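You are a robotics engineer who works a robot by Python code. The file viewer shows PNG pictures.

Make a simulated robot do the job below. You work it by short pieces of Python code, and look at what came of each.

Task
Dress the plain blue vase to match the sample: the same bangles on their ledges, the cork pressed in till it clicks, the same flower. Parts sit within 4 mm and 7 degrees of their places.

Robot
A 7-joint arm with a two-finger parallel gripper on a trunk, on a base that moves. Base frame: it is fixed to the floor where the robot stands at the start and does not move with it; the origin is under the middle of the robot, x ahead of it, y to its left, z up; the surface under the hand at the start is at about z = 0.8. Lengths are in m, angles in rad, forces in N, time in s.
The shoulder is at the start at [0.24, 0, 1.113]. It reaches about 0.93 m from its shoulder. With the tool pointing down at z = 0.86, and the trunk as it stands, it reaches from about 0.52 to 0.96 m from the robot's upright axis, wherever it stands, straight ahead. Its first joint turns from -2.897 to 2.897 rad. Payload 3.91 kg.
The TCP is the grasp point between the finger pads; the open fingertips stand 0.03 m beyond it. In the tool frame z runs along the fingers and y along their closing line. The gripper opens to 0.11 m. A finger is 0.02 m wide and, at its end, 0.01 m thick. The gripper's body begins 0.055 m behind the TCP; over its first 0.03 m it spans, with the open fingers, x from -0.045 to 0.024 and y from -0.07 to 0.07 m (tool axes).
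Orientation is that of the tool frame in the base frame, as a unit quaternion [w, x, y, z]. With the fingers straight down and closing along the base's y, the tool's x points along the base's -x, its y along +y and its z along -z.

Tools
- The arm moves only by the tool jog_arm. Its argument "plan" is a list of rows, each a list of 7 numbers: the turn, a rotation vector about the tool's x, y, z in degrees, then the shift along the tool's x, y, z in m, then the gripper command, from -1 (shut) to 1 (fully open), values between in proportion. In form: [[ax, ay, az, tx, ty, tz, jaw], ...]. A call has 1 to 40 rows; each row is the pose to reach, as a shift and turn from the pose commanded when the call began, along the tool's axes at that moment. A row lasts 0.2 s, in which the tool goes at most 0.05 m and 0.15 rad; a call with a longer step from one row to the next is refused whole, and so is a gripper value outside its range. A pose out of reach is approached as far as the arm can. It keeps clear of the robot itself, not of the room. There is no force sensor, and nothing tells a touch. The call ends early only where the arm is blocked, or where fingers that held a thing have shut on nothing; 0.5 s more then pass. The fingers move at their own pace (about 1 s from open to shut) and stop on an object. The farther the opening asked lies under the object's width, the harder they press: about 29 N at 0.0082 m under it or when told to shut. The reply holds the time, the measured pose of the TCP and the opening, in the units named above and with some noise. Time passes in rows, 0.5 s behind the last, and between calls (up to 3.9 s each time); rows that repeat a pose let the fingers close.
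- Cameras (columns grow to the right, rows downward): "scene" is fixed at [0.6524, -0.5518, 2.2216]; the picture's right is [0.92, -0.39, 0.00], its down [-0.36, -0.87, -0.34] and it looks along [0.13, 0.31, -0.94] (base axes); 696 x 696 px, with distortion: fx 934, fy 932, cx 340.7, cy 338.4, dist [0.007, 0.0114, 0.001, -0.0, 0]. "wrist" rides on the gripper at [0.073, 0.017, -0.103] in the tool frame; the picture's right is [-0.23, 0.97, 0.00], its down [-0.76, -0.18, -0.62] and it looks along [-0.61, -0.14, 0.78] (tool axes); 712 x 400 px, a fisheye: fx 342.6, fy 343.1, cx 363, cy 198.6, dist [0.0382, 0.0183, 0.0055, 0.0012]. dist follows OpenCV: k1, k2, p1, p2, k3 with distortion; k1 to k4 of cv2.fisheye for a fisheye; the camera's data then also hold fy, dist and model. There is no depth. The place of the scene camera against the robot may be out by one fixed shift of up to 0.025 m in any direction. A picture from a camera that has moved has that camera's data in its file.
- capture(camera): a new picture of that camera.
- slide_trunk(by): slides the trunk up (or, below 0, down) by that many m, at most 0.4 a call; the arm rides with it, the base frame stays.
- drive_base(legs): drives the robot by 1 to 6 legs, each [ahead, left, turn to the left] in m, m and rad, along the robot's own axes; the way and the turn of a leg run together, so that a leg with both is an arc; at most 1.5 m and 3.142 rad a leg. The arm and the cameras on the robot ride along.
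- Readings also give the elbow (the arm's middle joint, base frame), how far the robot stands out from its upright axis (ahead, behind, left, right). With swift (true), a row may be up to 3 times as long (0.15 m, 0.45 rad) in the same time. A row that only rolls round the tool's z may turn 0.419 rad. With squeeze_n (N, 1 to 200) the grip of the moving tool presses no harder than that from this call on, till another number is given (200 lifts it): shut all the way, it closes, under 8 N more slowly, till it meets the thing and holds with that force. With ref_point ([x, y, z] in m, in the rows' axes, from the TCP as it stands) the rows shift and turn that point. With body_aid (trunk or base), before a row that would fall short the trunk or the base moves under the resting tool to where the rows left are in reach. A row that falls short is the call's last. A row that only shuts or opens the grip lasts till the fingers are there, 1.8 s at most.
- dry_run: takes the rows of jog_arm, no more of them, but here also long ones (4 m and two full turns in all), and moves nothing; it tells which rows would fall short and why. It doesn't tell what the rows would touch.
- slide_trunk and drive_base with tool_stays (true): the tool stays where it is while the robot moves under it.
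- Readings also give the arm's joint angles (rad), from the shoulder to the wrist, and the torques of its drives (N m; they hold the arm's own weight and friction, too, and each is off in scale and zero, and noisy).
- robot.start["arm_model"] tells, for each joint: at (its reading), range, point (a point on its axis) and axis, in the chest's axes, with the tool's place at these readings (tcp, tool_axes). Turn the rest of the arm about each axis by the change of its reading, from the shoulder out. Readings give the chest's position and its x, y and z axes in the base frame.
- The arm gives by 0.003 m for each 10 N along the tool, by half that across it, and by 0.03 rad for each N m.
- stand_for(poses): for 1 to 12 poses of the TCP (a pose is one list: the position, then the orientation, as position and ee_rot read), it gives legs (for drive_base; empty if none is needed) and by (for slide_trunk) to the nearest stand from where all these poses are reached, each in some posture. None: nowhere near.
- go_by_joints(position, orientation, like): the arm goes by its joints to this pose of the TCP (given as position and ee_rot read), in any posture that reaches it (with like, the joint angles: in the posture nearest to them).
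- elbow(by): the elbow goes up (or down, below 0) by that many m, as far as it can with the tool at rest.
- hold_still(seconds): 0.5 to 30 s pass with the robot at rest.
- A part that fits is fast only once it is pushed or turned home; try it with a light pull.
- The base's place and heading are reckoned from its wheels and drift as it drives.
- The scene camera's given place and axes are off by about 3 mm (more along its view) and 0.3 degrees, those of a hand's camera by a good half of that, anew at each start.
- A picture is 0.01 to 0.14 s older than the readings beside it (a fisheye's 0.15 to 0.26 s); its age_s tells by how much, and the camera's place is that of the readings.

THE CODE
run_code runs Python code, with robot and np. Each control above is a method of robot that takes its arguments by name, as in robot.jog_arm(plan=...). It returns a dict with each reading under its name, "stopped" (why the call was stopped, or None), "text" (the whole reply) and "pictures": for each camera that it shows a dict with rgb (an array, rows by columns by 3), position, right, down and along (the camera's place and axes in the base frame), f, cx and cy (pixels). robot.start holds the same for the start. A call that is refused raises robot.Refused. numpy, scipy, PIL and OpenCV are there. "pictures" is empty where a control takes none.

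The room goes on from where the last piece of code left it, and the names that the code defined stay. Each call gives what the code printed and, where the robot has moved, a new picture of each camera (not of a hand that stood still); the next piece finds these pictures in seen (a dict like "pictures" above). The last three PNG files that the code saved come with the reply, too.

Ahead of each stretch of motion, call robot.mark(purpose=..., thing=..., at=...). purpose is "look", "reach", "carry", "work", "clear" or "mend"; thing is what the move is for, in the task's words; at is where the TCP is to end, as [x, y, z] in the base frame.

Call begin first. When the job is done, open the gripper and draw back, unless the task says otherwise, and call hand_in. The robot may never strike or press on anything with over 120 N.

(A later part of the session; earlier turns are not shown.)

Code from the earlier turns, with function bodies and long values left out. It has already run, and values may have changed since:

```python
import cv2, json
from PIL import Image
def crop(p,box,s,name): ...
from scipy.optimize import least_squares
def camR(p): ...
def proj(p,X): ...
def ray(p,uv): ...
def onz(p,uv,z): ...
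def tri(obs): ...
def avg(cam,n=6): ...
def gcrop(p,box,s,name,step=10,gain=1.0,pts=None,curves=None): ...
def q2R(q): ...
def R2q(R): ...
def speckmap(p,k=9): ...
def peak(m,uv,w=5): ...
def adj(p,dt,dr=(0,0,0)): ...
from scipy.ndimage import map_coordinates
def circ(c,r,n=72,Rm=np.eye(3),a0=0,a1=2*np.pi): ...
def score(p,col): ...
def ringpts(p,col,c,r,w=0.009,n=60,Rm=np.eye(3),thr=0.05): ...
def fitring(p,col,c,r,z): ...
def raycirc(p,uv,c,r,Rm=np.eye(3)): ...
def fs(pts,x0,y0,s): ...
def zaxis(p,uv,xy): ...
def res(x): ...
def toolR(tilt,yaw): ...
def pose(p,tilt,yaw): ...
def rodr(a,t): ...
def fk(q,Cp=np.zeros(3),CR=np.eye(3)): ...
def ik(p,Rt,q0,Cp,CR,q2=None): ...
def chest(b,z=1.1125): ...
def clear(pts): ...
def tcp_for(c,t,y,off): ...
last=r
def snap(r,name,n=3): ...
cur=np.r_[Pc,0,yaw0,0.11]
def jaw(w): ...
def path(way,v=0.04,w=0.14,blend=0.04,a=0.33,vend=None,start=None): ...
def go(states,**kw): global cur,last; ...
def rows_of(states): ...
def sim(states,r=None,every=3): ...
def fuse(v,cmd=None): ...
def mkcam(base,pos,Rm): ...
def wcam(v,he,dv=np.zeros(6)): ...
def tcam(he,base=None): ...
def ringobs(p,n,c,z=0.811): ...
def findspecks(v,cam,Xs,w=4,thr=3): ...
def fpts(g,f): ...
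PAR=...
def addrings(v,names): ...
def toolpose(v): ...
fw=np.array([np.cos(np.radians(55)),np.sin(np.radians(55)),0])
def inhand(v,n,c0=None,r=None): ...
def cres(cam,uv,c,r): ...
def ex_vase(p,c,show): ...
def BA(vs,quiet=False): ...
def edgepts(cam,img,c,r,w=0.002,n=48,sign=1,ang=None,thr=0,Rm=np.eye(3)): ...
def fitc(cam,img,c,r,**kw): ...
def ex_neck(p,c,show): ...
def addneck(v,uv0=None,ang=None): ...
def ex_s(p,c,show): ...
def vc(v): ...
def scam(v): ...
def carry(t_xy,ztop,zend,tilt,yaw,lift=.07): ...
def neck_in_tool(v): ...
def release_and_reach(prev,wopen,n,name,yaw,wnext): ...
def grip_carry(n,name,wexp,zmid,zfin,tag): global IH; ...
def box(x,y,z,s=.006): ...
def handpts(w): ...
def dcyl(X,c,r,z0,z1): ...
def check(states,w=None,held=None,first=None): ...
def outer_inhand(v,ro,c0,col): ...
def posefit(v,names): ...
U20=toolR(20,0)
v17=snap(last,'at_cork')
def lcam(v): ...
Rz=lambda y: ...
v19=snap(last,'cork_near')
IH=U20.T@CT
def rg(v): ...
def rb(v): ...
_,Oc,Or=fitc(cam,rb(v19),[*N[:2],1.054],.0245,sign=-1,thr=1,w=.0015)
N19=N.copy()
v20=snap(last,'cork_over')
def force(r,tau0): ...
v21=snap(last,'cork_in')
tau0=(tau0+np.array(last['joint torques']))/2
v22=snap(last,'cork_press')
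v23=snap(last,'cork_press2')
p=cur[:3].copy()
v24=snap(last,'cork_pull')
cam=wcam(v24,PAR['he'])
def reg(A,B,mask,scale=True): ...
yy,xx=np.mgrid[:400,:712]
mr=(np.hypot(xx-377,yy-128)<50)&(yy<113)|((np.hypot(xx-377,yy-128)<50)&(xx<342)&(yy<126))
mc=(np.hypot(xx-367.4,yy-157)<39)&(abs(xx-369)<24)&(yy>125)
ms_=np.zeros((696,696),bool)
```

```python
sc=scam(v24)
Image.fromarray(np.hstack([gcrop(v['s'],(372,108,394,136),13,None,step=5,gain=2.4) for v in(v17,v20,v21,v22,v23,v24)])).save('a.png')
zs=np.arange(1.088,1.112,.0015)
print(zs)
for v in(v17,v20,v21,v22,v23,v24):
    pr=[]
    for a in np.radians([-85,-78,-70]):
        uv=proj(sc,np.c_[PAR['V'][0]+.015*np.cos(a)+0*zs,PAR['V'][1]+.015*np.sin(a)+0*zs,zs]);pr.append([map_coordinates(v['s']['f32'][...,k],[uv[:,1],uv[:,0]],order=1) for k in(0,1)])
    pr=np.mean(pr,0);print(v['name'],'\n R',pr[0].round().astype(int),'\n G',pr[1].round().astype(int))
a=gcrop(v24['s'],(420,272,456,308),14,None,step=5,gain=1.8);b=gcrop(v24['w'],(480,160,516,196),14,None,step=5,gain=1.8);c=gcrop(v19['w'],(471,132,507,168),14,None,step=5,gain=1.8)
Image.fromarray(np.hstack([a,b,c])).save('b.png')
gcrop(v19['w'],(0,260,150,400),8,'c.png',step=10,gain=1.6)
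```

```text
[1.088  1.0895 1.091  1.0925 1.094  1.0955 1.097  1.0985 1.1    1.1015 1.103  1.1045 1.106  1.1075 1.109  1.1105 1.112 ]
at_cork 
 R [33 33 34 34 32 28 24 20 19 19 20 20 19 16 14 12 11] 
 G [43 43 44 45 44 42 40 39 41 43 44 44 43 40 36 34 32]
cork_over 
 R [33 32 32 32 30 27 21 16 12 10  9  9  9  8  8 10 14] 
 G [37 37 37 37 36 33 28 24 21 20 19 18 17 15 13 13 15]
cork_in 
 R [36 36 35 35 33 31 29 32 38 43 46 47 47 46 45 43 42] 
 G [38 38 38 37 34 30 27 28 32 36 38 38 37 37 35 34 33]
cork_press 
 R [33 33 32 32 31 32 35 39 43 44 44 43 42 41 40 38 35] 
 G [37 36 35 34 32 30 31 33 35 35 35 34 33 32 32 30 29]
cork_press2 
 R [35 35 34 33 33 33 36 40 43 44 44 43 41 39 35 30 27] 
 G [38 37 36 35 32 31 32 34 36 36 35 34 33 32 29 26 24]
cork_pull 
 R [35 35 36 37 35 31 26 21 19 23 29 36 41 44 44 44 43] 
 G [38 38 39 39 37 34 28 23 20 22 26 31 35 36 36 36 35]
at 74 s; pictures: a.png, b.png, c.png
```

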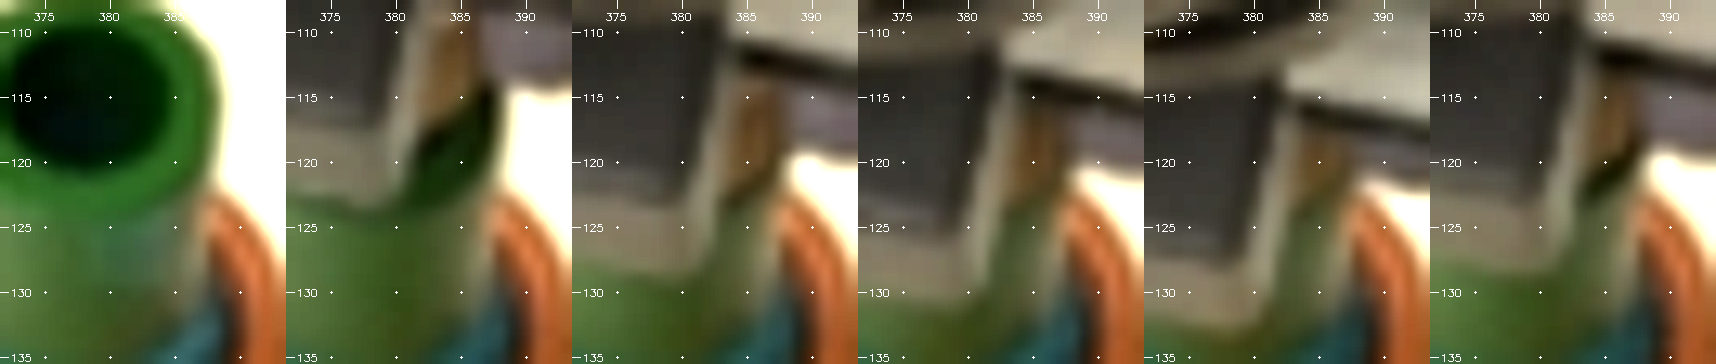

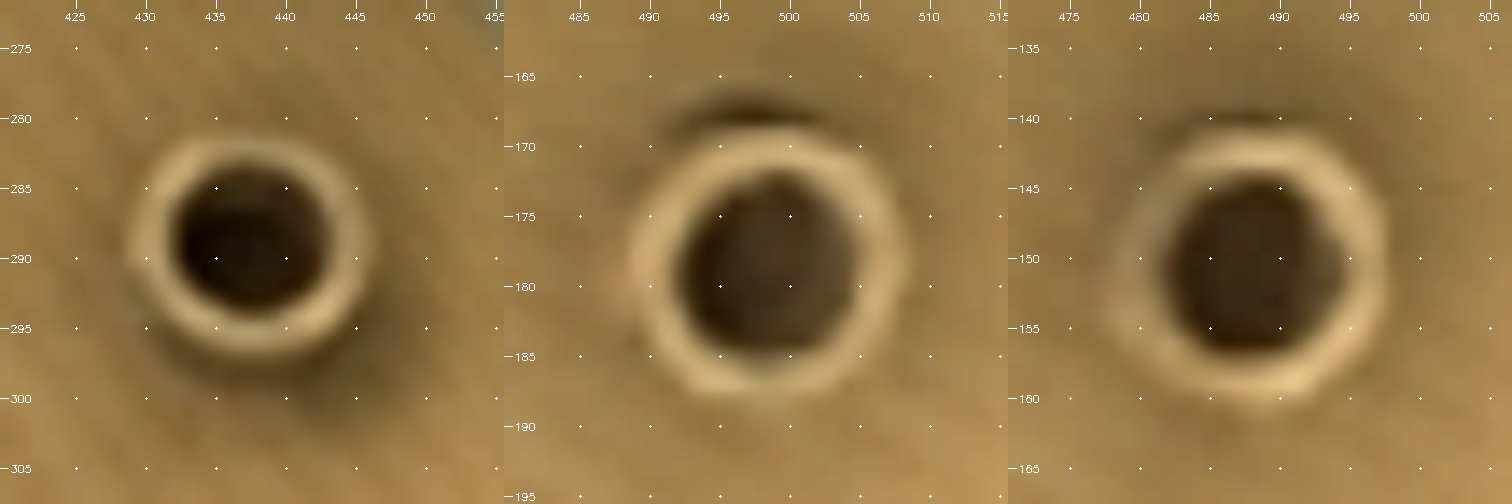

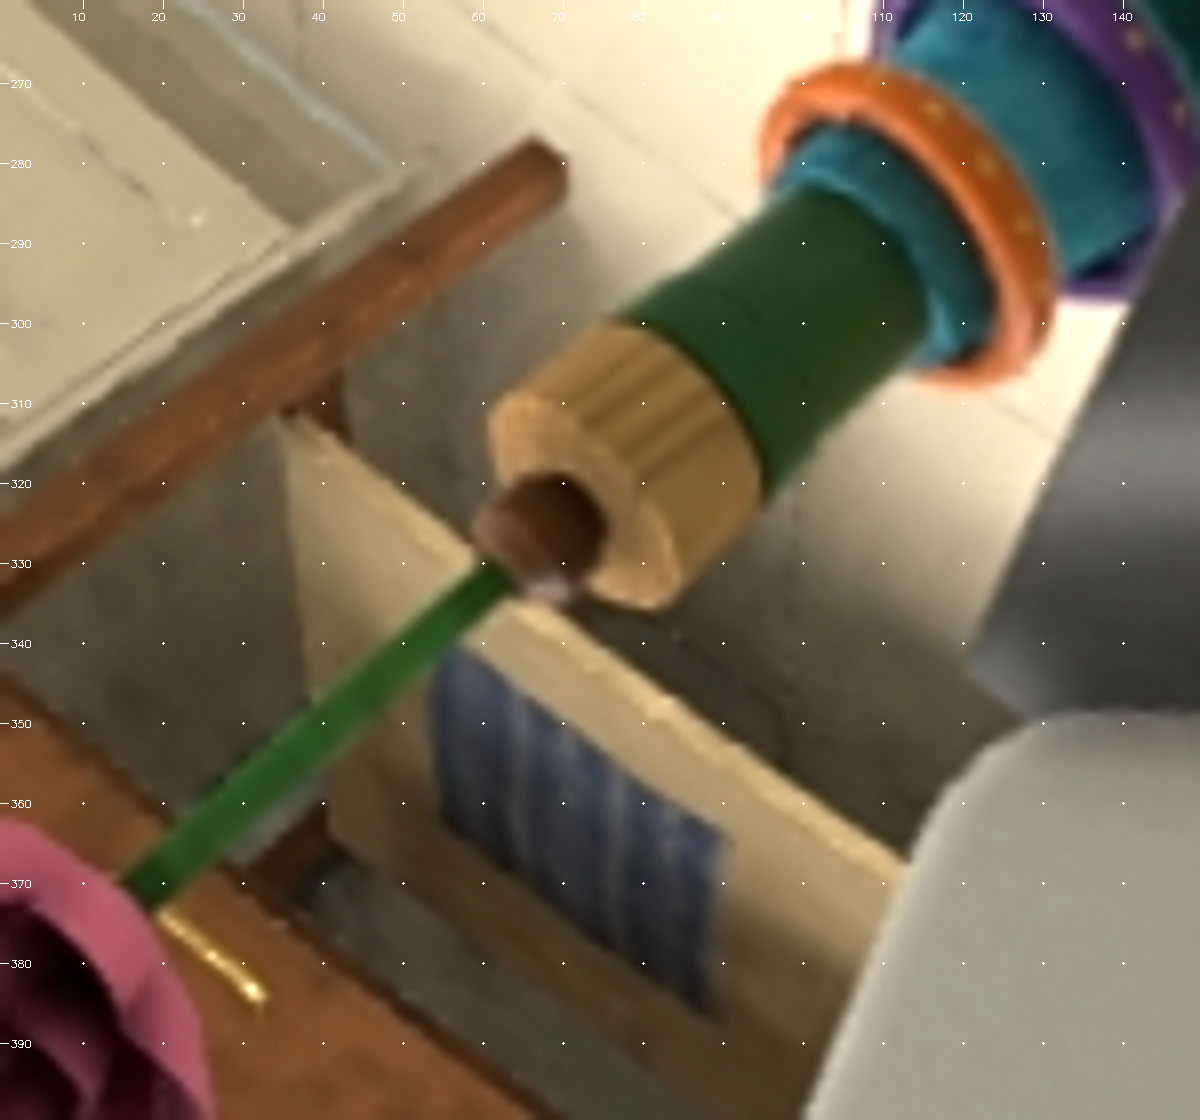

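```python
def profile(v):
    pr=[]
    for a in np.radians([-85,-78,-70]):
        uv=proj(sc,np.c_[PAR['V'][0]+.015*np.cos(a)+0*zs,PAR['V'][1]+.015*np.sin(a)+0*zs,zs]);pr.append([map_coordinates(v['s']['f32'][...,k],[uv[:,1],uv[:,0]],order=1) for k in(0,1)])
    pr=np.mean(pr,0);print(v['name'],'\n R',pr[0].round().astype(int),'\n G',pr[1].round().astype(int))
def corkstate(tag):
    force(last,tau0);v=snap(last,tag);fuse(v,cur.copy());print('tcp',v['Pf'],'cork top',v['Pf']+v['Rf']@IH);profile(v)
    print('rings',reg(v21['w']['f32'],v['w']['f32'],mr),'cork',reg(v21['w']['f32'],v['w']['f32'],mc),'scene vase',reg(v21['s']['f32'],v['s']['f32'],ms_,False));return v
robot.mark(purpose='work',thing='cork',at=[.9785,.0889,1.128])
go([np.r_[.9785,.0889,z,20,55,0] for z in(1.137,1.144,1.150,1.152,1.150,1.145,1.140,1.135,1.131,1.1275,1.124,1.1205,1.117,1.1145,1.1135)])
v25=corkstate('cork_press3')
```

```text
rows 15 stopped None cmd [ 0.9785  0.0889  1.1135 20.     55.      0.    ] err [-0.0009 -0.0006  0.0152] rot err [ 0.0167 -0.0229 -0.0033] grip 0.0303
 q [-1.595, 1.869, 1.401, 1.292, 1.604, 1.562, -0.855] tau [0.1, 4.55, 2.16, 0.93, -1.47, 2.46, -0.17] elbow [0.59, -0.0333, 1.2282] chest [0.4027, -0.3454, 1.1138]
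 force on tool [ 4.7  1.7 28. ]
cam in tool [ 0.0743  0.018  -0.1031] [-0.4805 -0.6054  1.7226] fk err [-0.0007 -0.0005  0.0005]
cork_press3 spread mm [[-0.2158 -0.0396 -0.2888]
 [ 1.1016  0.5491  0.1047]
 [-0.8858 -0.5095  0.1841]] rot [array([ 1.102 , -1.3974,  0.3259]), array([-0.7726,  1.346 ,  0.6693]), array([-0.3294,  0.0514, -0.9951])] vs cmd [-0.6842 -0.5604 15.4888]
tcp [0.9778 0.0883 1.129 ] cork top [0.9822 0.0942 1.1129]
cork_press3 
 R [34 33 32 32 34 37 41 44 46 47 47 46 44 41 36 31 26] 
 G [37 36 34 34 33 34 36 37 37 37 36 36 35 34 30 26 23]
rings [-2.1352 -0.4722  0.0007] cork [-0.6786  0.5964  0.0274] scene vase [-0.0238  0.0519  0.001 ]
at 78 s; pictures: scene, wrist
```

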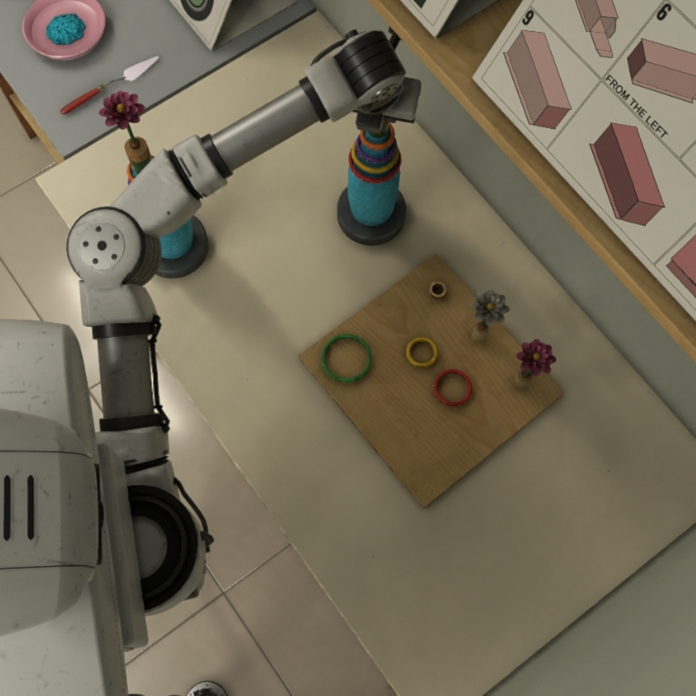

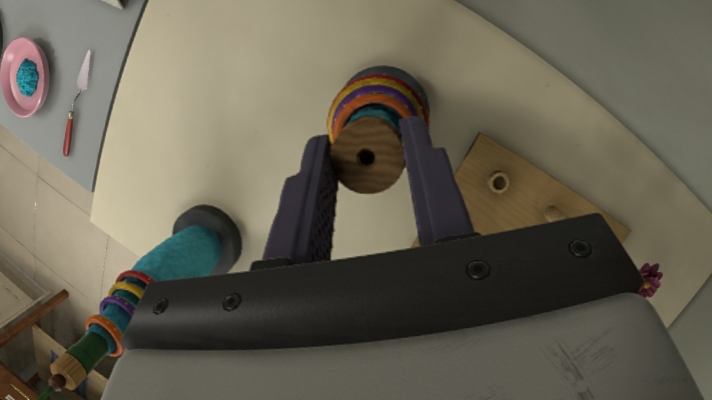

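```python
go([np.r_[.9785,.0887,z,20,55,0] for z in(1.117,1.122,1.126,1.1288,1.1303)])
v26=corkstate('cork_pull2')
```

```text
rows 5 stopped None cmd [ 0.9785  0.0887  1.1303 20.     55.      0.    ] err [ 0.0005 -0.0004 -0.0005] rot err [ 0.0006 -0.0083 -0.0065] grip 0.0303
 q [-1.588, 1.874, 1.401, 1.274, 1.59, 1.578, -0.843] tau [-0.19, 20.73, -9.75, -2.21, 0.39, 0.43, -0.06] elbow [0.5939, -0.0296, 1.2269] chest [0.4054, -0.3453, 1.1124]
 force on tool [ 3.5  0.9 -2.6]
cam in tool [ 0.0727  0.0172 -0.1035] [-0.4763 -0.6036  1.7219] fk err [-0.0005 -0.0006 -0.0012]
cork_pull2 spread mm [[ 0.2088  0.212   0.3494]
 [ 0.0613  0.1731  0.5074]
 [-0.2701 -0.3851 -0.8568]] rot [array([-1.1648, -0.8953, -0.9911]), array([0.6851, 0.5785, 0.5758]), array([0.4797, 0.3169, 0.4152])] vs cmd [ 0.2912 -0.612  -0.8494]
tcp [0.9788 0.0881 1.1295] cork top [0.983  0.0938 1.1132]
cork_pull2 
 R [35 35 34 33 32 32 34 37 39 41 41 40 39 38 36 33 29] 
 G [37 37 36 34 32 30 30 32 33 34 33 32 31 30 29 27 25]
rings [-2.0365 -1.3331  0.0108] cork [-0.5838  0.2962  0.0319] scene vase [-0.0648  0.0299  0.001 ]
at 79 s; pictures: scene, wrist
```

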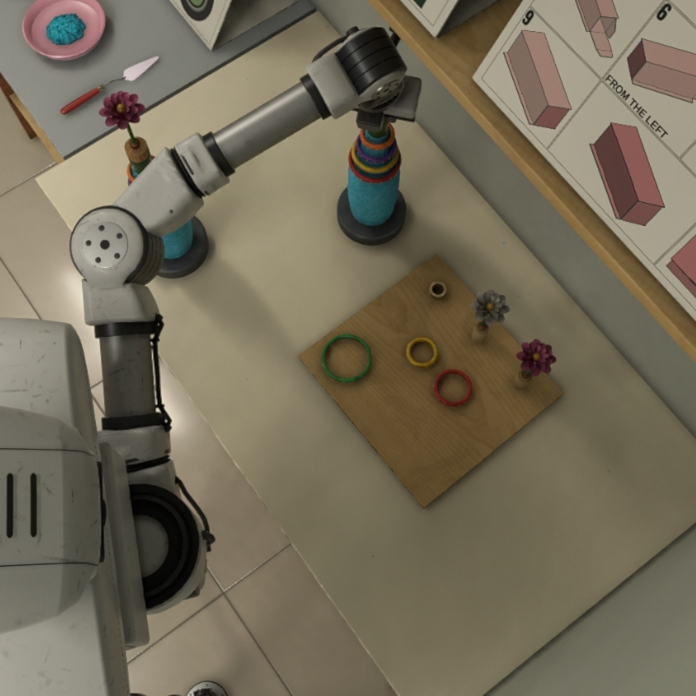

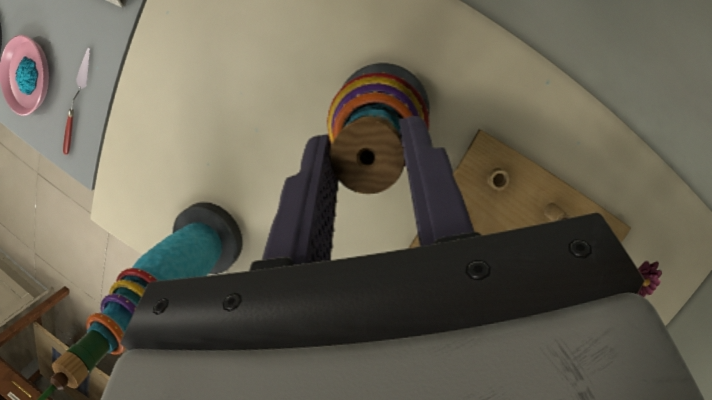

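```python
go([np.r_[.9788,.0885,z,20,55,0] for z in(1.1313,1.1322)])
v27=corkstate('cork_pull3')
Image.fromarray(np.hstack([gcrop(v['s'],(372,108,394,136),13,None,step=5,gain=2.4) for v in(v22,v24,v25,v26,v27)])).save('a.png')
```

```text
rows 2 stopped None cmd [ 0.9788  0.0885  1.1322 20.     55.      0.    ] err [-0.0015  0.0006  0.0012] rot err [ 0.0032 -0.0029  0.0009] grip 0.0299
 q [-1.585, 1.88, 1.4, 1.264, 1.588, 1.585, -0.84] tau [1.11, 19.22, -9.39, -1.34, 0.26, -0.17, -0.11] elbow [0.594, -0.0294, 1.2274] chest [0.4052, -0.3452, 1.1126]
 force on tool [ 0.1  0.5 -0. ]
cam in tool [ 0.0738  0.0177 -0.1013] [-0.4789 -0.6023  1.7254] fk err [ 0.0002  0.     -0.0007]
cork_pull3 spread mm [[-0.504  -0.3649  0.7545]
 [ 0.8436  0.7013 -0.7807]
 [-0.3396 -0.3364  0.0262]] rot [array([0.0155, 0.4751, 1.0599]), array([-0.2019,  0.5894, -0.9003]), array([ 0.1864, -1.0645, -0.1595])] vs cmd [-0.996   0.9649  0.4455]
tcp [0.9778 0.0895 1.1326] cork top [0.9819 0.0952 1.1164]
cork_pull3 
 R [33 33 33 33 31 26 20 16 15 19 23 29 32 35 35 36 35] 
 G [36 36 36 35 34 30 24 19 16 18 21 24 26 27 27 27 27]
rings [ 0.1524 -2.133   0.0047] cork [-0.6774  0.3237  0.0304] scene vase [-0.0167  0.0292  0.001 ]
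at 80 s; pictures: scene, wrist, a.png
```

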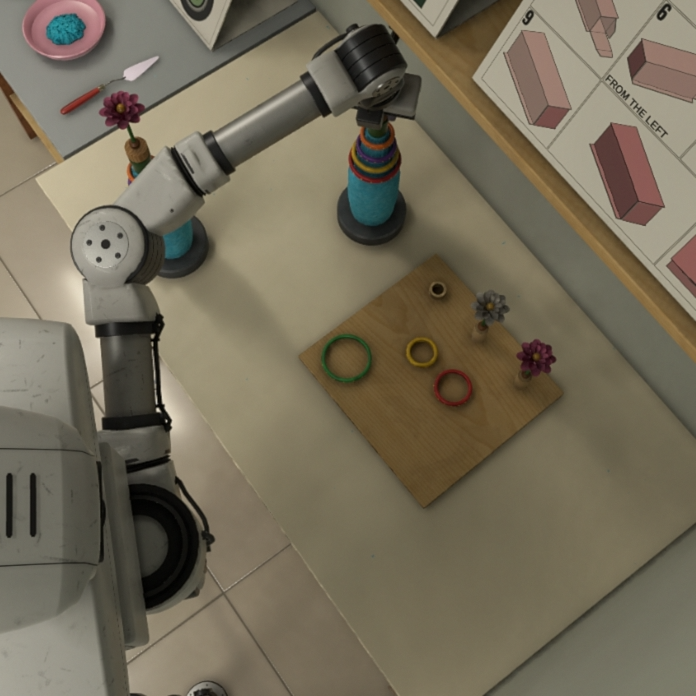

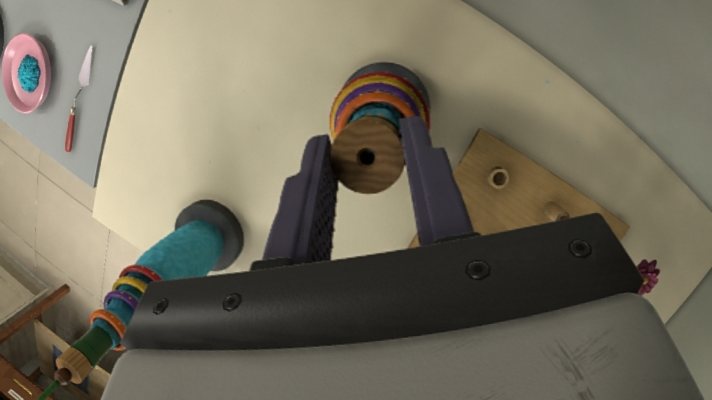

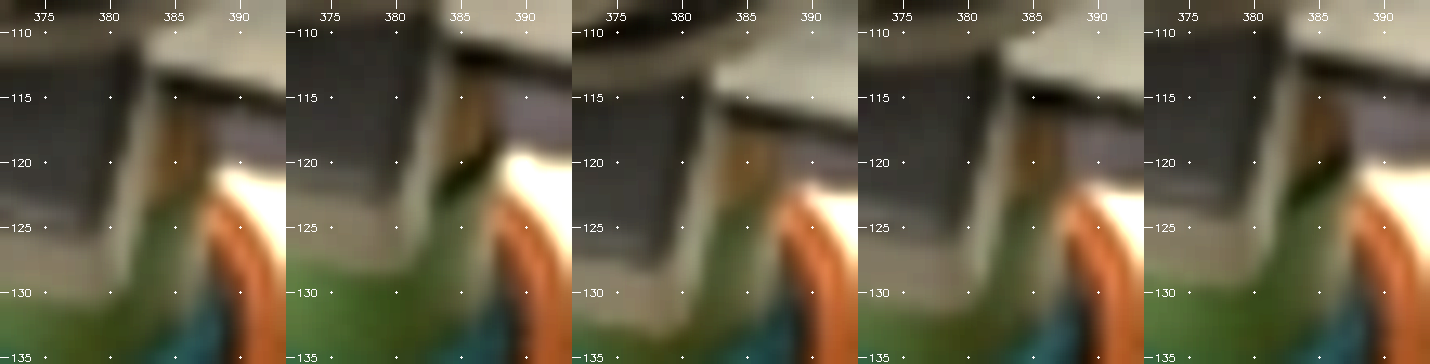

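```python
robot.mark(purpose='work',thing='cork',at=[.9798,.0876,1.1283])
xy=[.9798,.0876]
def stz(z):
    F=max(0,1.1283-z)*1800;t=20-.04*F
    return np.r_[np.r_[xy,z]+(toolR(20,55)-toolR(t,55))@(U20.T@[.007,0,-.025]),t,55,0]
go([np.r_[.9793,.088,1.137,20,55,0]]+[stz(z) for z in(1.144,1.150,1.152,1.150,1.145,1.140,1.135,1.131,1.1275,1.124,1.1205,1.117,1.1145,1.1135,1.1145,1.118,1.123,1.1265,1.128)])
v28=corkstate('cork_home')
```

```text
rows 20 stopped None cmd [ 0.9798  0.0876  1.128  19.9784 55.      0.    ] err [-0.0018 -0.0007  0.0024] rot err [ 0.0028 -0.0009 -0.0016] grip 0.0299
 q [-1.583, 1.878, 1.407, 1.269, 1.588, 1.581, -0.845] tau [2.22, 19.23, -9.32, -0.82, -0.2, 0.01, -0.09] elbow [0.5944, -0.0337, 1.2296] chest [0.405, -0.3451, 1.1124]
 force on tool [0.6 2.7 0.2]
cam in tool [ 0.0755  0.0168 -0.1015] [-0.4774 -0.6016  1.7251] fk err [ 0.0006  0.0007 -0.0017]
cork_home spread mm [[-0.7195 -1.2095  0.8213]
 [ 0.826   1.6964  0.0617]
 [-0.1064 -0.4869 -0.883 ]] rot [array([-0.5692,  0.4764,  0.4214]), array([ 0.5689,  0.0869, -1.102 ]), array([ 0.0003, -0.5634,  0.6806])] vs cmd [-1.0859  0.5018  1.5761]
tcp [0.9787 0.0881 1.1296] cork top [0.9828 0.0938 1.1133]
cork_home 
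 R [39 38 38 37 37 37 39 41 43 43 42 40 39 38 37 35 32] 
 G [41 39 38 38 36 36 36 37 36 35 34 33 32 31 31 30 28]
rings [-1.6251 -2.2615  0.017 ] cork [-0.7563  0.4019  0.0288] scene vase [0.0109 0.0452 0.001 ]
at 84 s; pictures: scene, wrist
```

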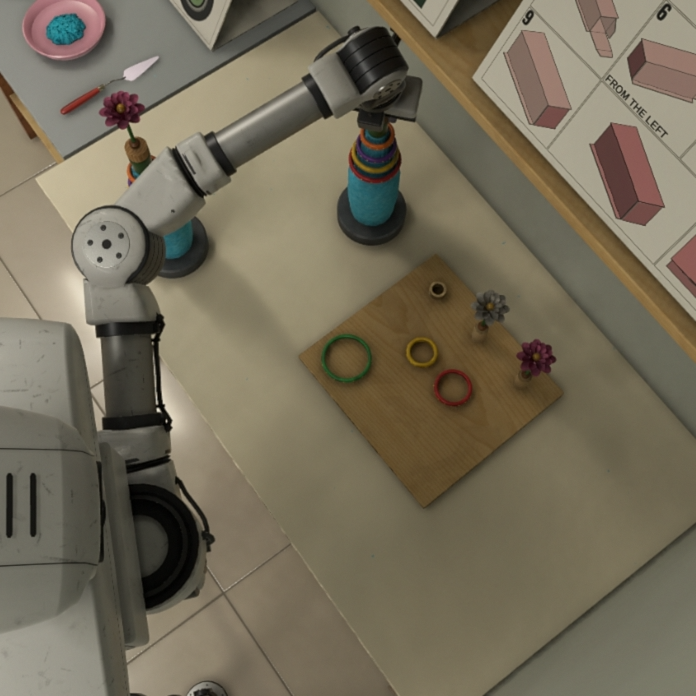

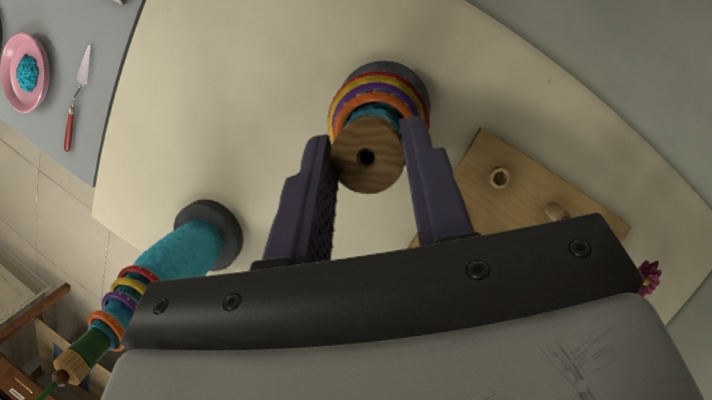

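```python
go([np.r_[.9794,.088,1.129,20,55,0],np.r_[.9792,.0882,1.1299,20,55,0]])
v29=corkstate('cork_pull4')
Image.fromarray(np.hstack([gcrop(v['s'],(372,108,394,136),13,None,step=5,gain=2.4) for v in(v21,v26,v27,v28,v29)])).save('a.png')
mh=np.zeros((696,696),bool);mh[85:118,388:412]=1
for v in(v21,v24,v26,v27,v28,v29): print(v['name'],v['cmd'][:3],'hand in scene',reg(v28['s']['f32'],v['s']['f32'],mh,False)[:2])
```

```text
rows 2 stopped None cmd [ 0.9792  0.0882  1.1299 20.     55.      0.    ] err [-0.0014 -0.0002  0.0031] rot err [ 0.0007 -0.0016 -0.0019] grip 0.0298
 q [-1.58, 1.881, 1.407, 1.258, 1.585, 1.585, -0.838] tau [0.83, 19.21, -9.4, -1.49, 0.34, -0.29, -0.13] elbow [0.595, -0.0333, 1.2287] chest [0.4051, -0.3453, 1.1126]
 force on tool [-0.3 -0.1  0. ]
cam in tool [ 0.0748  0.0185 -0.1017] [-0.474  -0.6055  1.724 ] fk err [ 0.0006  0.001  -0.002 ]
cork_pull4 spread mm [[-0.9794 -0.795   0.9224]
 [ 1.3128  0.6114  0.1181]
 [-0.3335  0.1836 -1.0405]] rot [array([-1.6207, -1.7487, -0.3307]), array([ 2.1162,  1.4026, -0.8852]), array([-0.4954,  0.346 ,  1.2159])] vs cmd [-0.4206  0.595   2.1776]
tcp [0.9788 0.0888 1.1321] cork top [0.9828 0.0945 1.1158]
cork_pull4 
 R [39 39 39 38 37 35 32 33 36 40 43 44 44 43 43 42 41] 
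 G [41 40 40 40 38 35 32 31 32 35 37 37 36 36 36 35 35]
rings [-1.6518 -1.335   0.0059] cork [-0.6993  0.349   0.0293] scene vase [-0.0099  0.0358  0.001 ]
cork_in [0.979  0.0889 1.1333] hand in scene [-0.4079 -2.8833]
cork_pull [0.9787 0.0886 1.1332] hand in scene [-0.5177 -3.0516]
cork_pull2 [0.9785 0.0887 1.1303] hand in scene [-1.1292  0.125 ]
cork_pull3 [0.9788 0.0885 1.1322] hand in scene [-1.3298 -2.0851]
cork_home [0.9798 0.0876 1.128 ] hand in scene [ 0. -0.]
cork_pull4 [0.9792 0.0882 1.1299] hand in scene [ 0.2301 -1.5785]
at 85 s; pictures: scene, wrist, a.png
```

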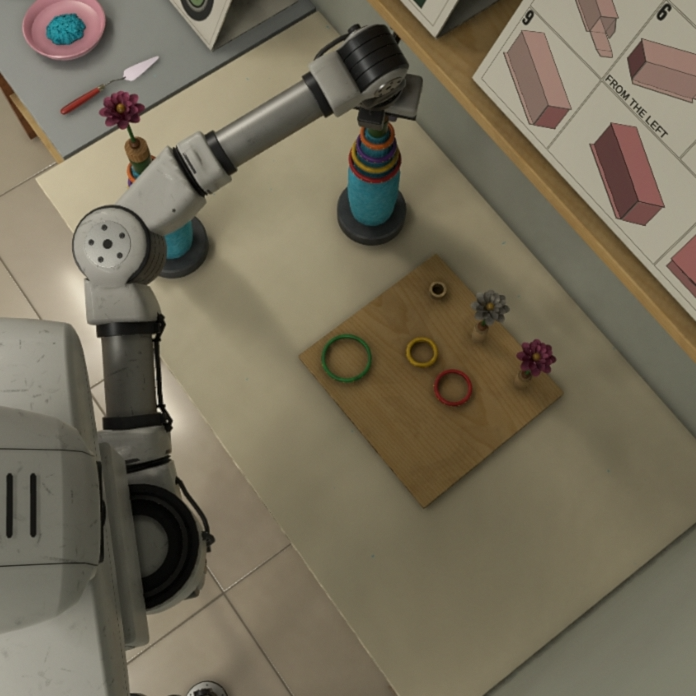

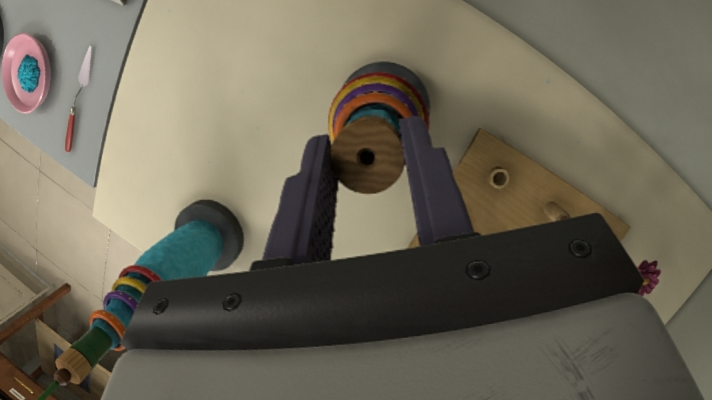

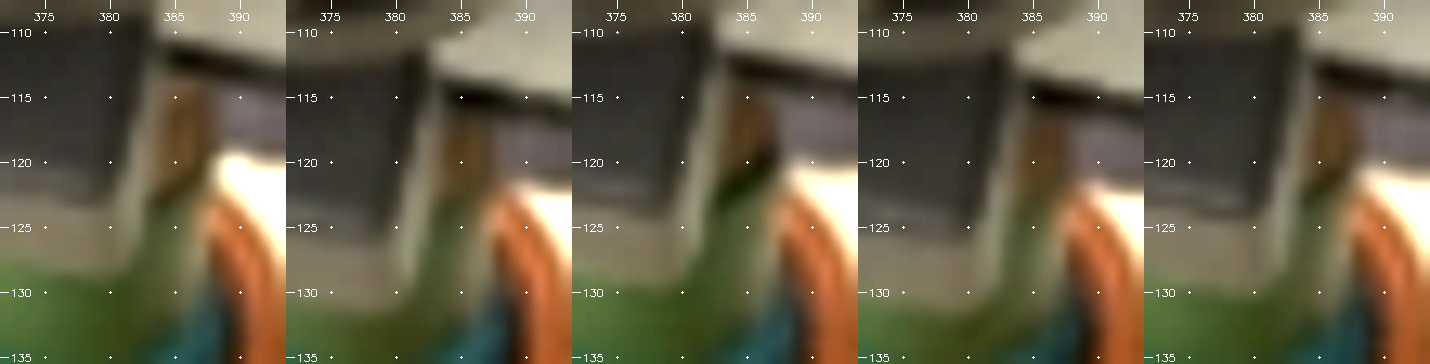

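```python
xy=[.9792,.0882]
robot.mark(purpose='work',thing='cork',at=[xy[0],xy[1],1.1285])
go([np.r_[xy,z,20,55,0] for z in(1.135,1.143,1.150,1.152,1.150,1.145,1.139,1.134,1.1305,1.1285)]+[np.r_[xy,1.1285,20,55,.04]])
xp=np.array(xy)+.0053*fw[:2]
go([np.r_[xy,1.134,20,55,.04],np.r_[(xy+xp)/2,1.144,20,55,.04],np.r_[xp,1.149,20,55,.04],np.r_[xp,1.149,20,55,.009]])
v30=snap(last,'above_cork');fuse(v30,cur.copy());cam=wcam(v30,PAR['he'])
print('corner',v30['Pf']+v30['Rf']@[-.0094,0,.0298])
gcrop(v30['w'],(310,70,430,200),8,'a.png',step=10,gain=1.7,curves=[proj(cam,circ([.9828,.0945,1.113],.0155))])
gcrop(v30['s'],(350,95,410,165),12,'b.png',step=10,gain=2)
```

```text
rows 11 stopped None cmd [ 0.9792  0.0882  1.1285 20.     55.      0.04  ] err [-0.0005  0.0002  0.0015] rot err [ 0.0007 -0.0016 -0.0019] grip 0.04
 q [-1.583, 1.878, 1.408, 1.264, 1.587, 1.58, -0.84] tau [1.07, 19.95, -9.74, -1.66, 0.22, -0.12, -0.1] elbow [0.5956, -0.0321, 1.229] chest [0.4051, -0.3453, 1.1126]
rows 4 stopped None cmd [ 0.9822  0.0925  1.149  20.     55.      0.009 ] err [0.0002 0.002  0.0003] rot err [ 0.0007 -0.0016 -0.0019] grip 0.0286
 q [-1.555, 1.904, 1.401, 1.196, 1.573, 1.602, -0.803] tau [0.84, 19.7, -9.12, -1.46, 0.27, -0.16, -0.1] elbow [0.6003, -0.038, 1.2381] chest [0.4051, -0.3453, 1.1126]
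cam in tool [ 0.073   0.0185 -0.1037] [-0.4753 -0.6048  1.7239] fk err [-0.0008 -0.0008 -0.0005]
above_cork spread mm [[-0.0698  0.4551  0.0032]
 [ 0.9261 -0.1587  0.4736]
 [-0.8563 -0.2964 -0.4768]] rot [array([-1.4246, -0.8826, -0.2179]), array([ 1.2533,  1.6629, -0.6756]), array([ 0.1714, -0.7804,  0.8936])] vs cmd [0.2299 1.5034 0.2968]
corner [0.9833 0.0952 1.1181]
at 89 s; pictures: scene, wrist, a.png, b.png
```

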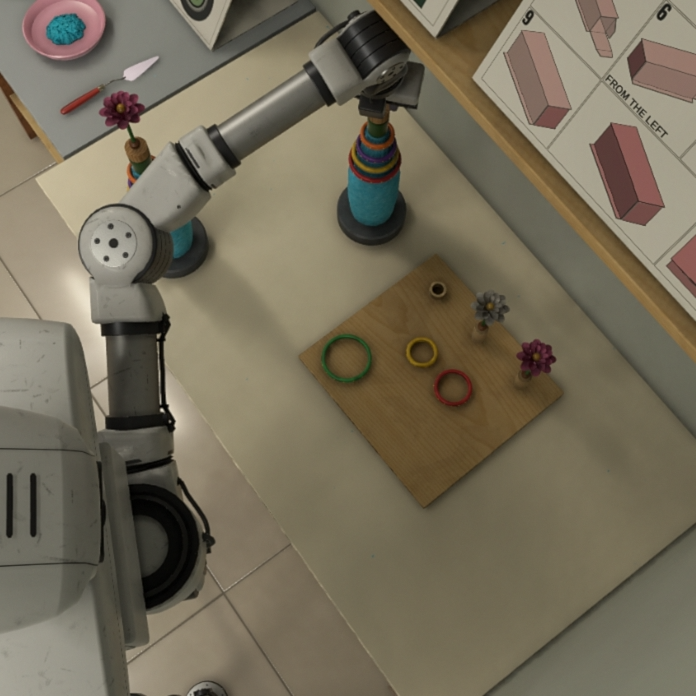

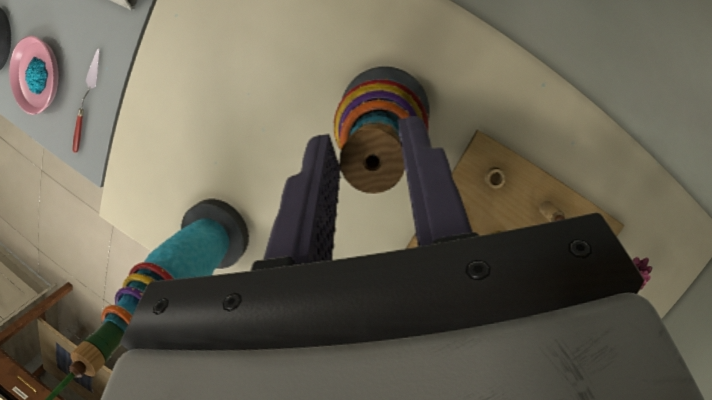

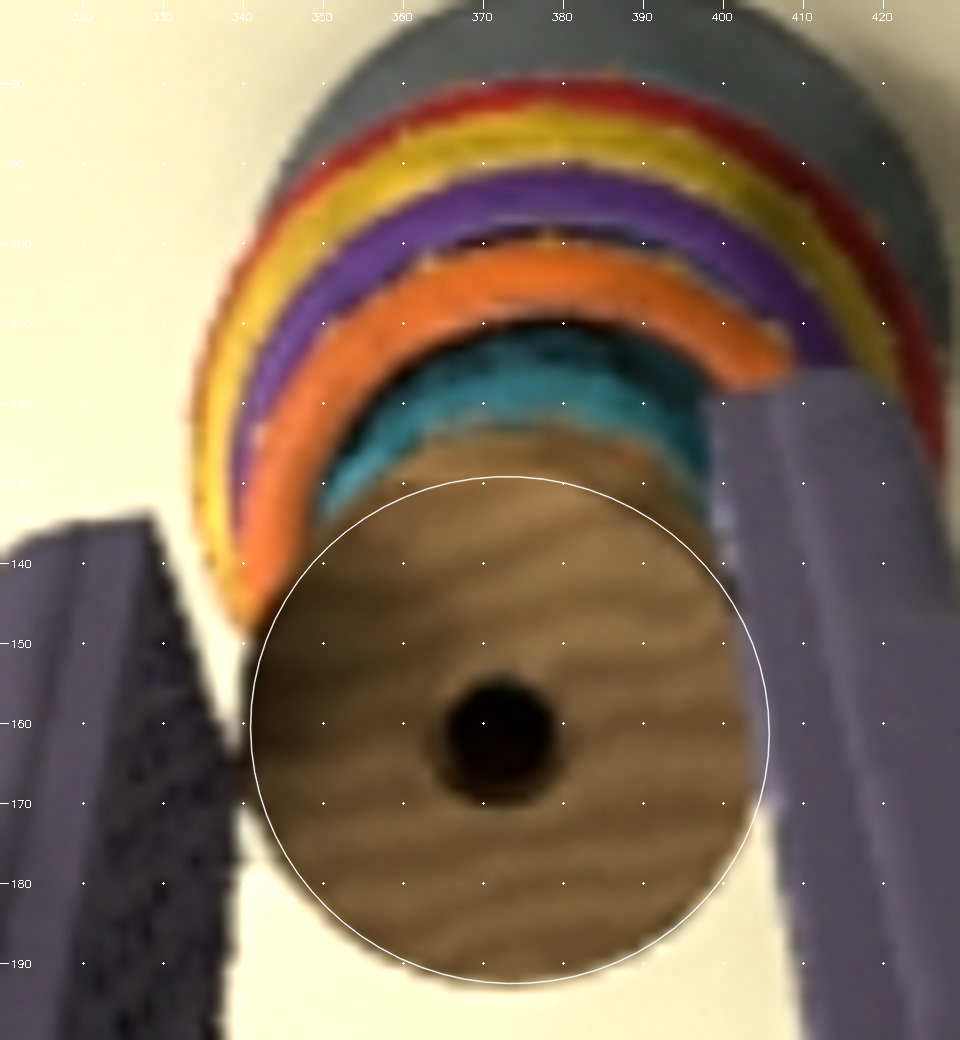

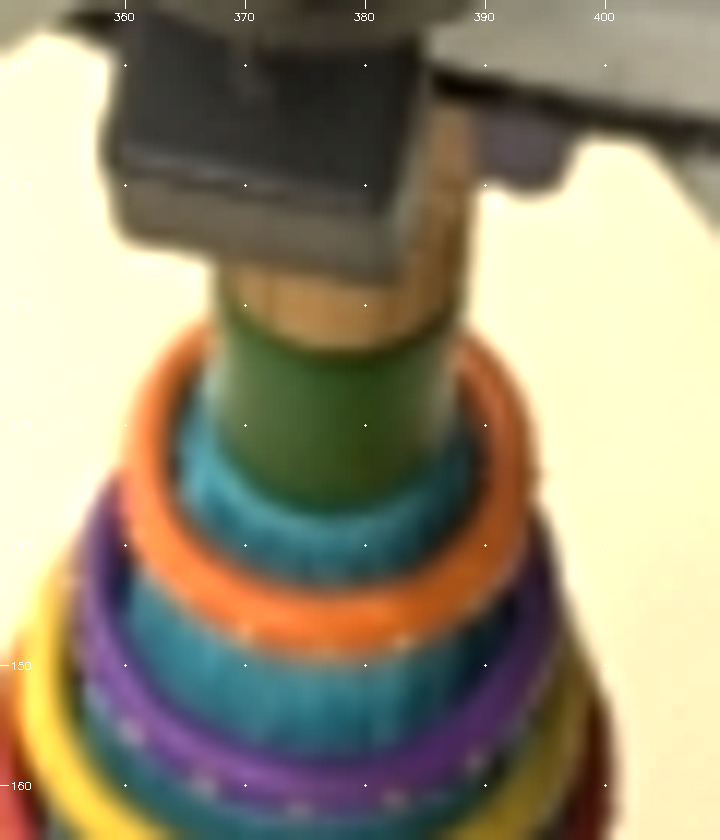

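```python
def prof2(v,C,r=.015,angs=(-25,-12,0,12,25),zs=np.arange(1.056,1.125,.002)):
    sc=scam(v);a0=np.arctan2(sc['position'][1]-C[1],sc['position'][0]-C[0]);pr=[]
    for a in a0+np.radians(angs):
        uv=proj(sc,np.c_[C[0]+r*np.cos(a)+0*zs,C[1]+r*np.sin(a)+0*zs,zs]);pr.append([map_coordinates(v['s']['f32'][...,k],[uv[:,1],uv[:,0]],order=3) for k in(0,1,2)])
    pr=np.mean(pr,0);print(' z',((zs-1)*1000).round().astype(int));[print(' '+n,np.array2string(p.round().astype(int),formatter={'int':lambda x:'%3d'%x})) for n,p in zip('RGB',pr)]
print('sample');prof2(v17,PAR['S']);print('vase');prof2(v30,PAR['V']);print('vase bare');prof2(v17,PAR['V'])
Image.fromarray(np.hstack([gcrop(v17['s'],(115,130,170,195),12,None,step=10,gain=2),gcrop(v30['s'],(350,95,405,160),12,None,step=10,gain=2)])).save('a.png')
cam=wcam(v30,PAR['he'])
gcrop(v30['w'],(50,300,150,390),11,'b.png',step=10,gain=1.6,curves=[proj(cam,circ([*PAR['S'],z],r)) for z,r in((1.0966,.015),(1.113,.015),(1.053,.0218))])
```

```text
sample
 z [ 56  58  60  62  64  66  68  70  72  74  76  78  80  82  84  86  88  90  92  94  96  98 100 102 104 106 108 110 112 114 116 118 120 122 124]
 R [ 26  31  37  36  27  23  27  32  34  35  35  36  36  36  36  35  35  33  33  34  45  68  82  87  87  87  87  86  88  94 100 101  98  95  92]
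 G [ 55  63  69  65  50  40  39  42  43  45  45  46  47  47  47  47  47  45  43  40  44  57  65  65  64  63  63  62  63  69  75  75  72  70  68]
 B [ 59  67  72  64  43  27  21  21  22  23  24  25  25  26  26  25  25  24  21  18  21  33  39  38  36  35  35  34  34  40  45  46  44  42  41]
vase
 z [ 56  58  60  62  64  66  68  70  72  74  76  78  80  82  84  86  88  90  92  94  96  98 100 102 104 106 108 110 112 114 116 118 120 122 124]
 R [ 24  29  35  34  23  18  21  25  27  29  29  30  30  30  30  30  29  29  28  26  24  32  57  75  79  79  79  76  64  51  46  47  50  51  50]
 G [ 53  59  65  62  48  37  35  36  37  38  39  39  40  41  41  41  40  40  40  37  32  33  49  59  59  58  59  58  51  42  40  43  46  47  46]
 B [ 56  63  68  62  43  26  19  17  16  16  16  17  18  19  19  19  18  18  18  15  10  11  26  35  33  32  33  35  32  28  29  33  36  38  38]
vase bare
 z [ 56  58  60  62  64  66  68  70  72  74  76  78  80  82  84  86  88  90  92  94  96  98 100 102 104 106 108 110 112 114 116 118 120 122 124]
 R [ 29  33  38  38  27  20  22  26  28  29  30  30  30  30  30  31  31  30  30  30  28  24  21  20  18  14   5   0   0   1   1   0   0   0   0]
 G [ 61  67  72  69  54  41  38  39  40  40  41  42  42  43  44  45  45  46  46  47  47  46  46  46  44  36  23  12   8   8   7   7   8   8   9]
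 B [ 66  71  75  70  49  30  21  19  18  18  18  19  20  20  22  23  24  24  25  25  23  20  17  15  15  12   5   1   2   3   3   2   1   1   1]
at 89 s; pictures: a.png, b.png
```

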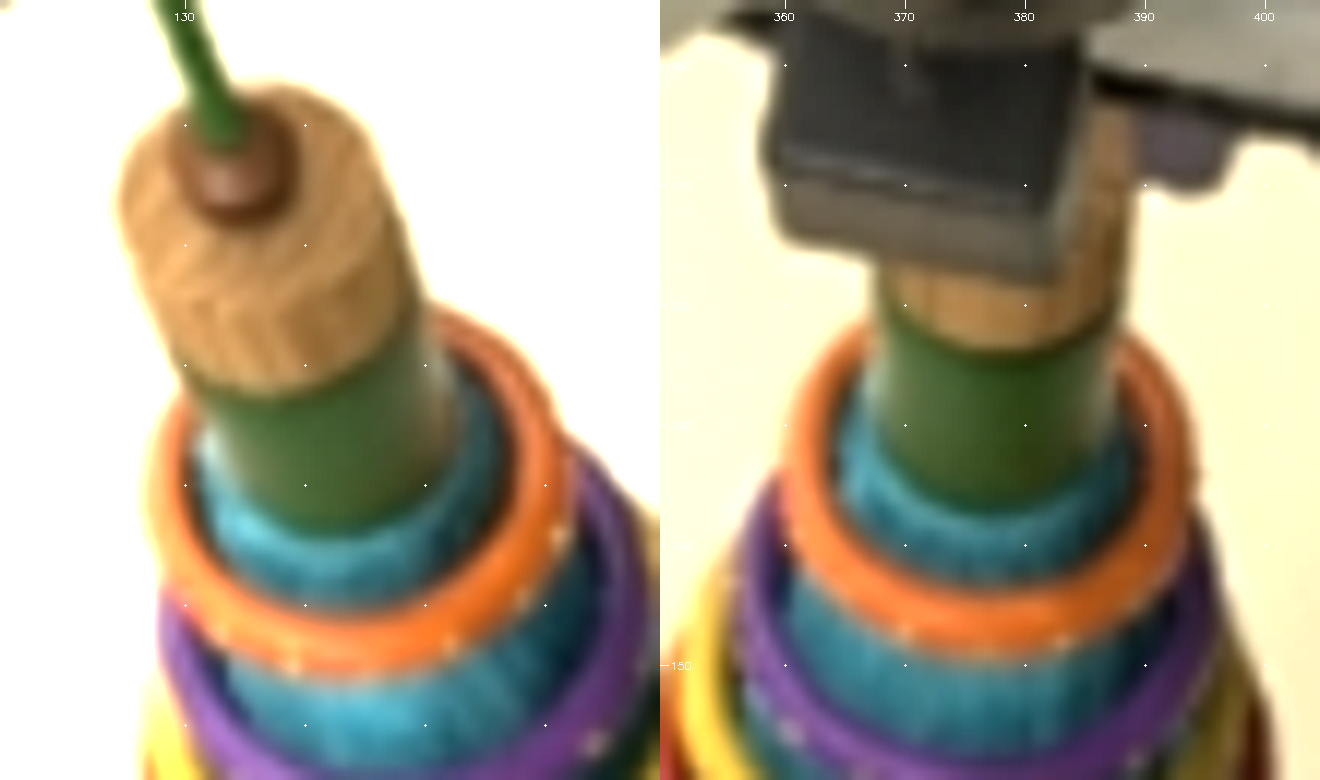

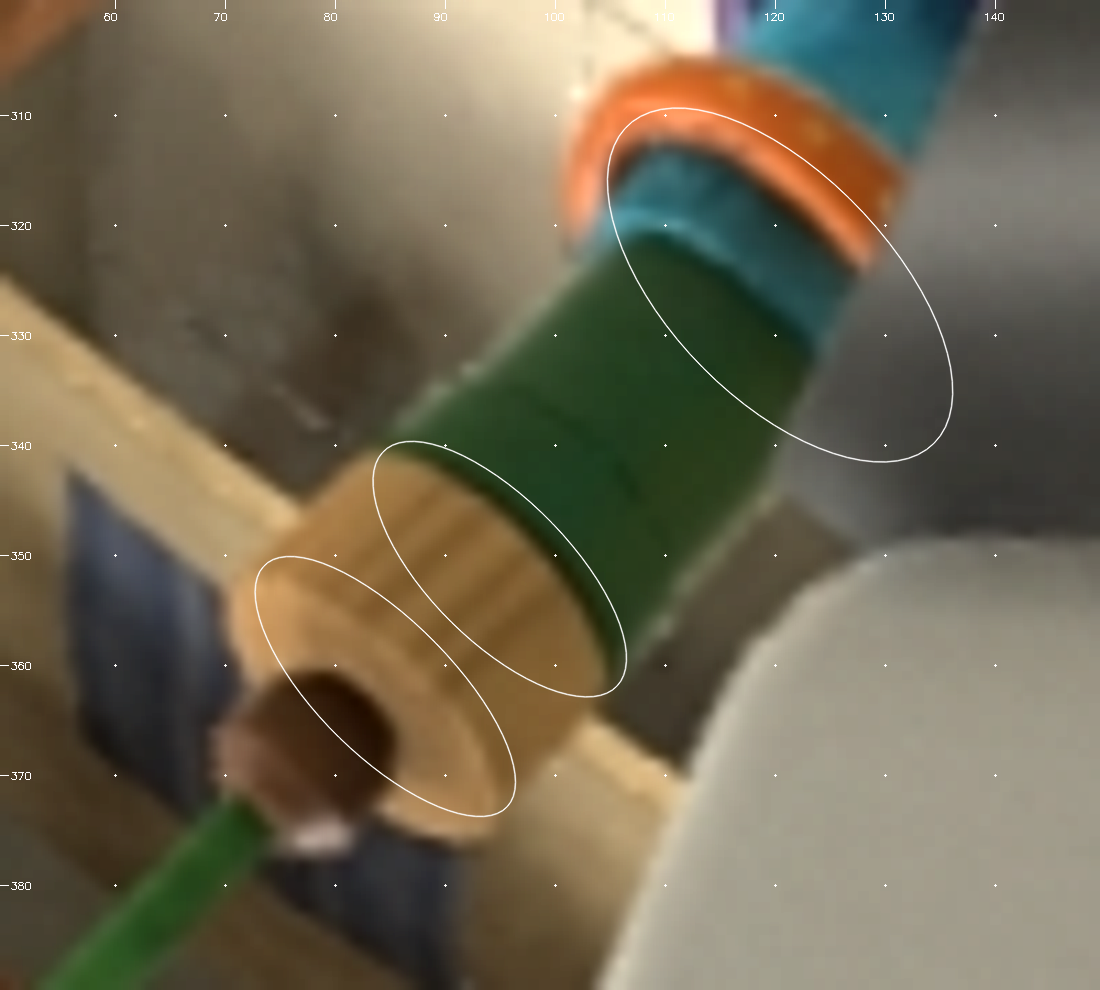

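```python
xp=np.array([.9822,.0922])
go([np.r_[cur[:5],.037],np.r_[xp,1.152,20,55,.037],np.r_[xp,1.154,20,55,.037],np.r_[xp,1.154,20,55,.009]])
assert last['grip_width']<.013
IH=np.array([-.0094,0,.0298]);tau1=np.array(last['joint torques'])
go([np.r_[xp,z,20,55,.009] for z in(1.151,1.148,1.145,1.142)])
force(last,tau1);v31=snap(last,'top_touch');fuse(v31,cur.copy());print('corner',v31['Pf']+v31['Rf']@IH);prof2(v31,PAR['V'])
gcrop(v31['w'],(310,70,430,200),8,'a.png',step=10,gain=1.7)
```

```text
rows 4 stopped None cmd [ 0.9822  0.0922  1.154  20.     55.      0.009 ] err [-0.0005  0.0028  0.002 ] rot err [ 0.0007 -0.0016 -0.0019] grip 0.0093
 q [-1.548, 1.911, 1.398, 1.18, 1.567, 1.611, -0.792] tau [0.85, 19.8, -9.18, -1.21, 0.25, -0.18, -0.12] elbow [0.6066, -0.0415, 1.2368] chest [0.4051, -0.3453, 1.1126]
rows 4 stopped None cmd [ 0.9822  0.0922  1.142  20.     55.      0.009 ] err [-0.0006  0.0005  0.0065] rot err [ 0.0055 -0.0058 -0.0038] grip 0.0093
 q [-1.559, 1.901, 1.401, 1.206, 1.578, 1.593, -0.808] tau [0.73, 13.36, -4.97, 0.27, -0.73, 1.1, -0.14] elbow [0.5996, -0.0348, 1.2347] chest [0.4052, -0.3463, 1.115]
 force on tool [ 2.7  2.1 11.8]
cam in tool [ 0.0732  0.0171 -0.1026] [-0.4788 -0.6018  1.7226] fk err [ 0.0008 -0.      0.0016]
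top_touch spread mm [[-0.401  -0.1893 -0.349 ]
 [ 0.0031  0.421  -0.9393]
 [ 0.3979 -0.2317  1.2884]] rot [array([-0.5728,  0.927 , -0.7971]), array([-0.7125,  0.654 ,  0.0128]), array([ 1.2853, -1.581 ,  0.7843])] vs cmd [-0.199   0.6893  6.849 ]
corner [0.983  0.0942 1.1176]
 z [ 56  58  60  62  64  66  68  70  72  74  76  78  80  82  84  86  88  90  92  94  96  98 100 102 104 106 108 110 112 114 116 118 120 122 124]
 R [ 24  30  35  33  24  19  22  26  28  29  29  30  30  30  30  30  29  29  27  28  38  61  76  79  80  80  79  70  56  48  49  51  53  53  47]
 G [ 53  60  64  60  47  36  34  36  37  38  39  40  40  41  41  41  41  40  38  34  37  52  60  59  58  59  59  54  43  39  42  45  47  48  43]
 B [ 57  64  67  60  41  25  18  16  16  16  16  17  18  18  19  19  19  18  15  12  14  28  34  33  32  33  35  34  28  27  32  36  38  39  36]
at 92 s; pictures: scene, wrist, a.png
```

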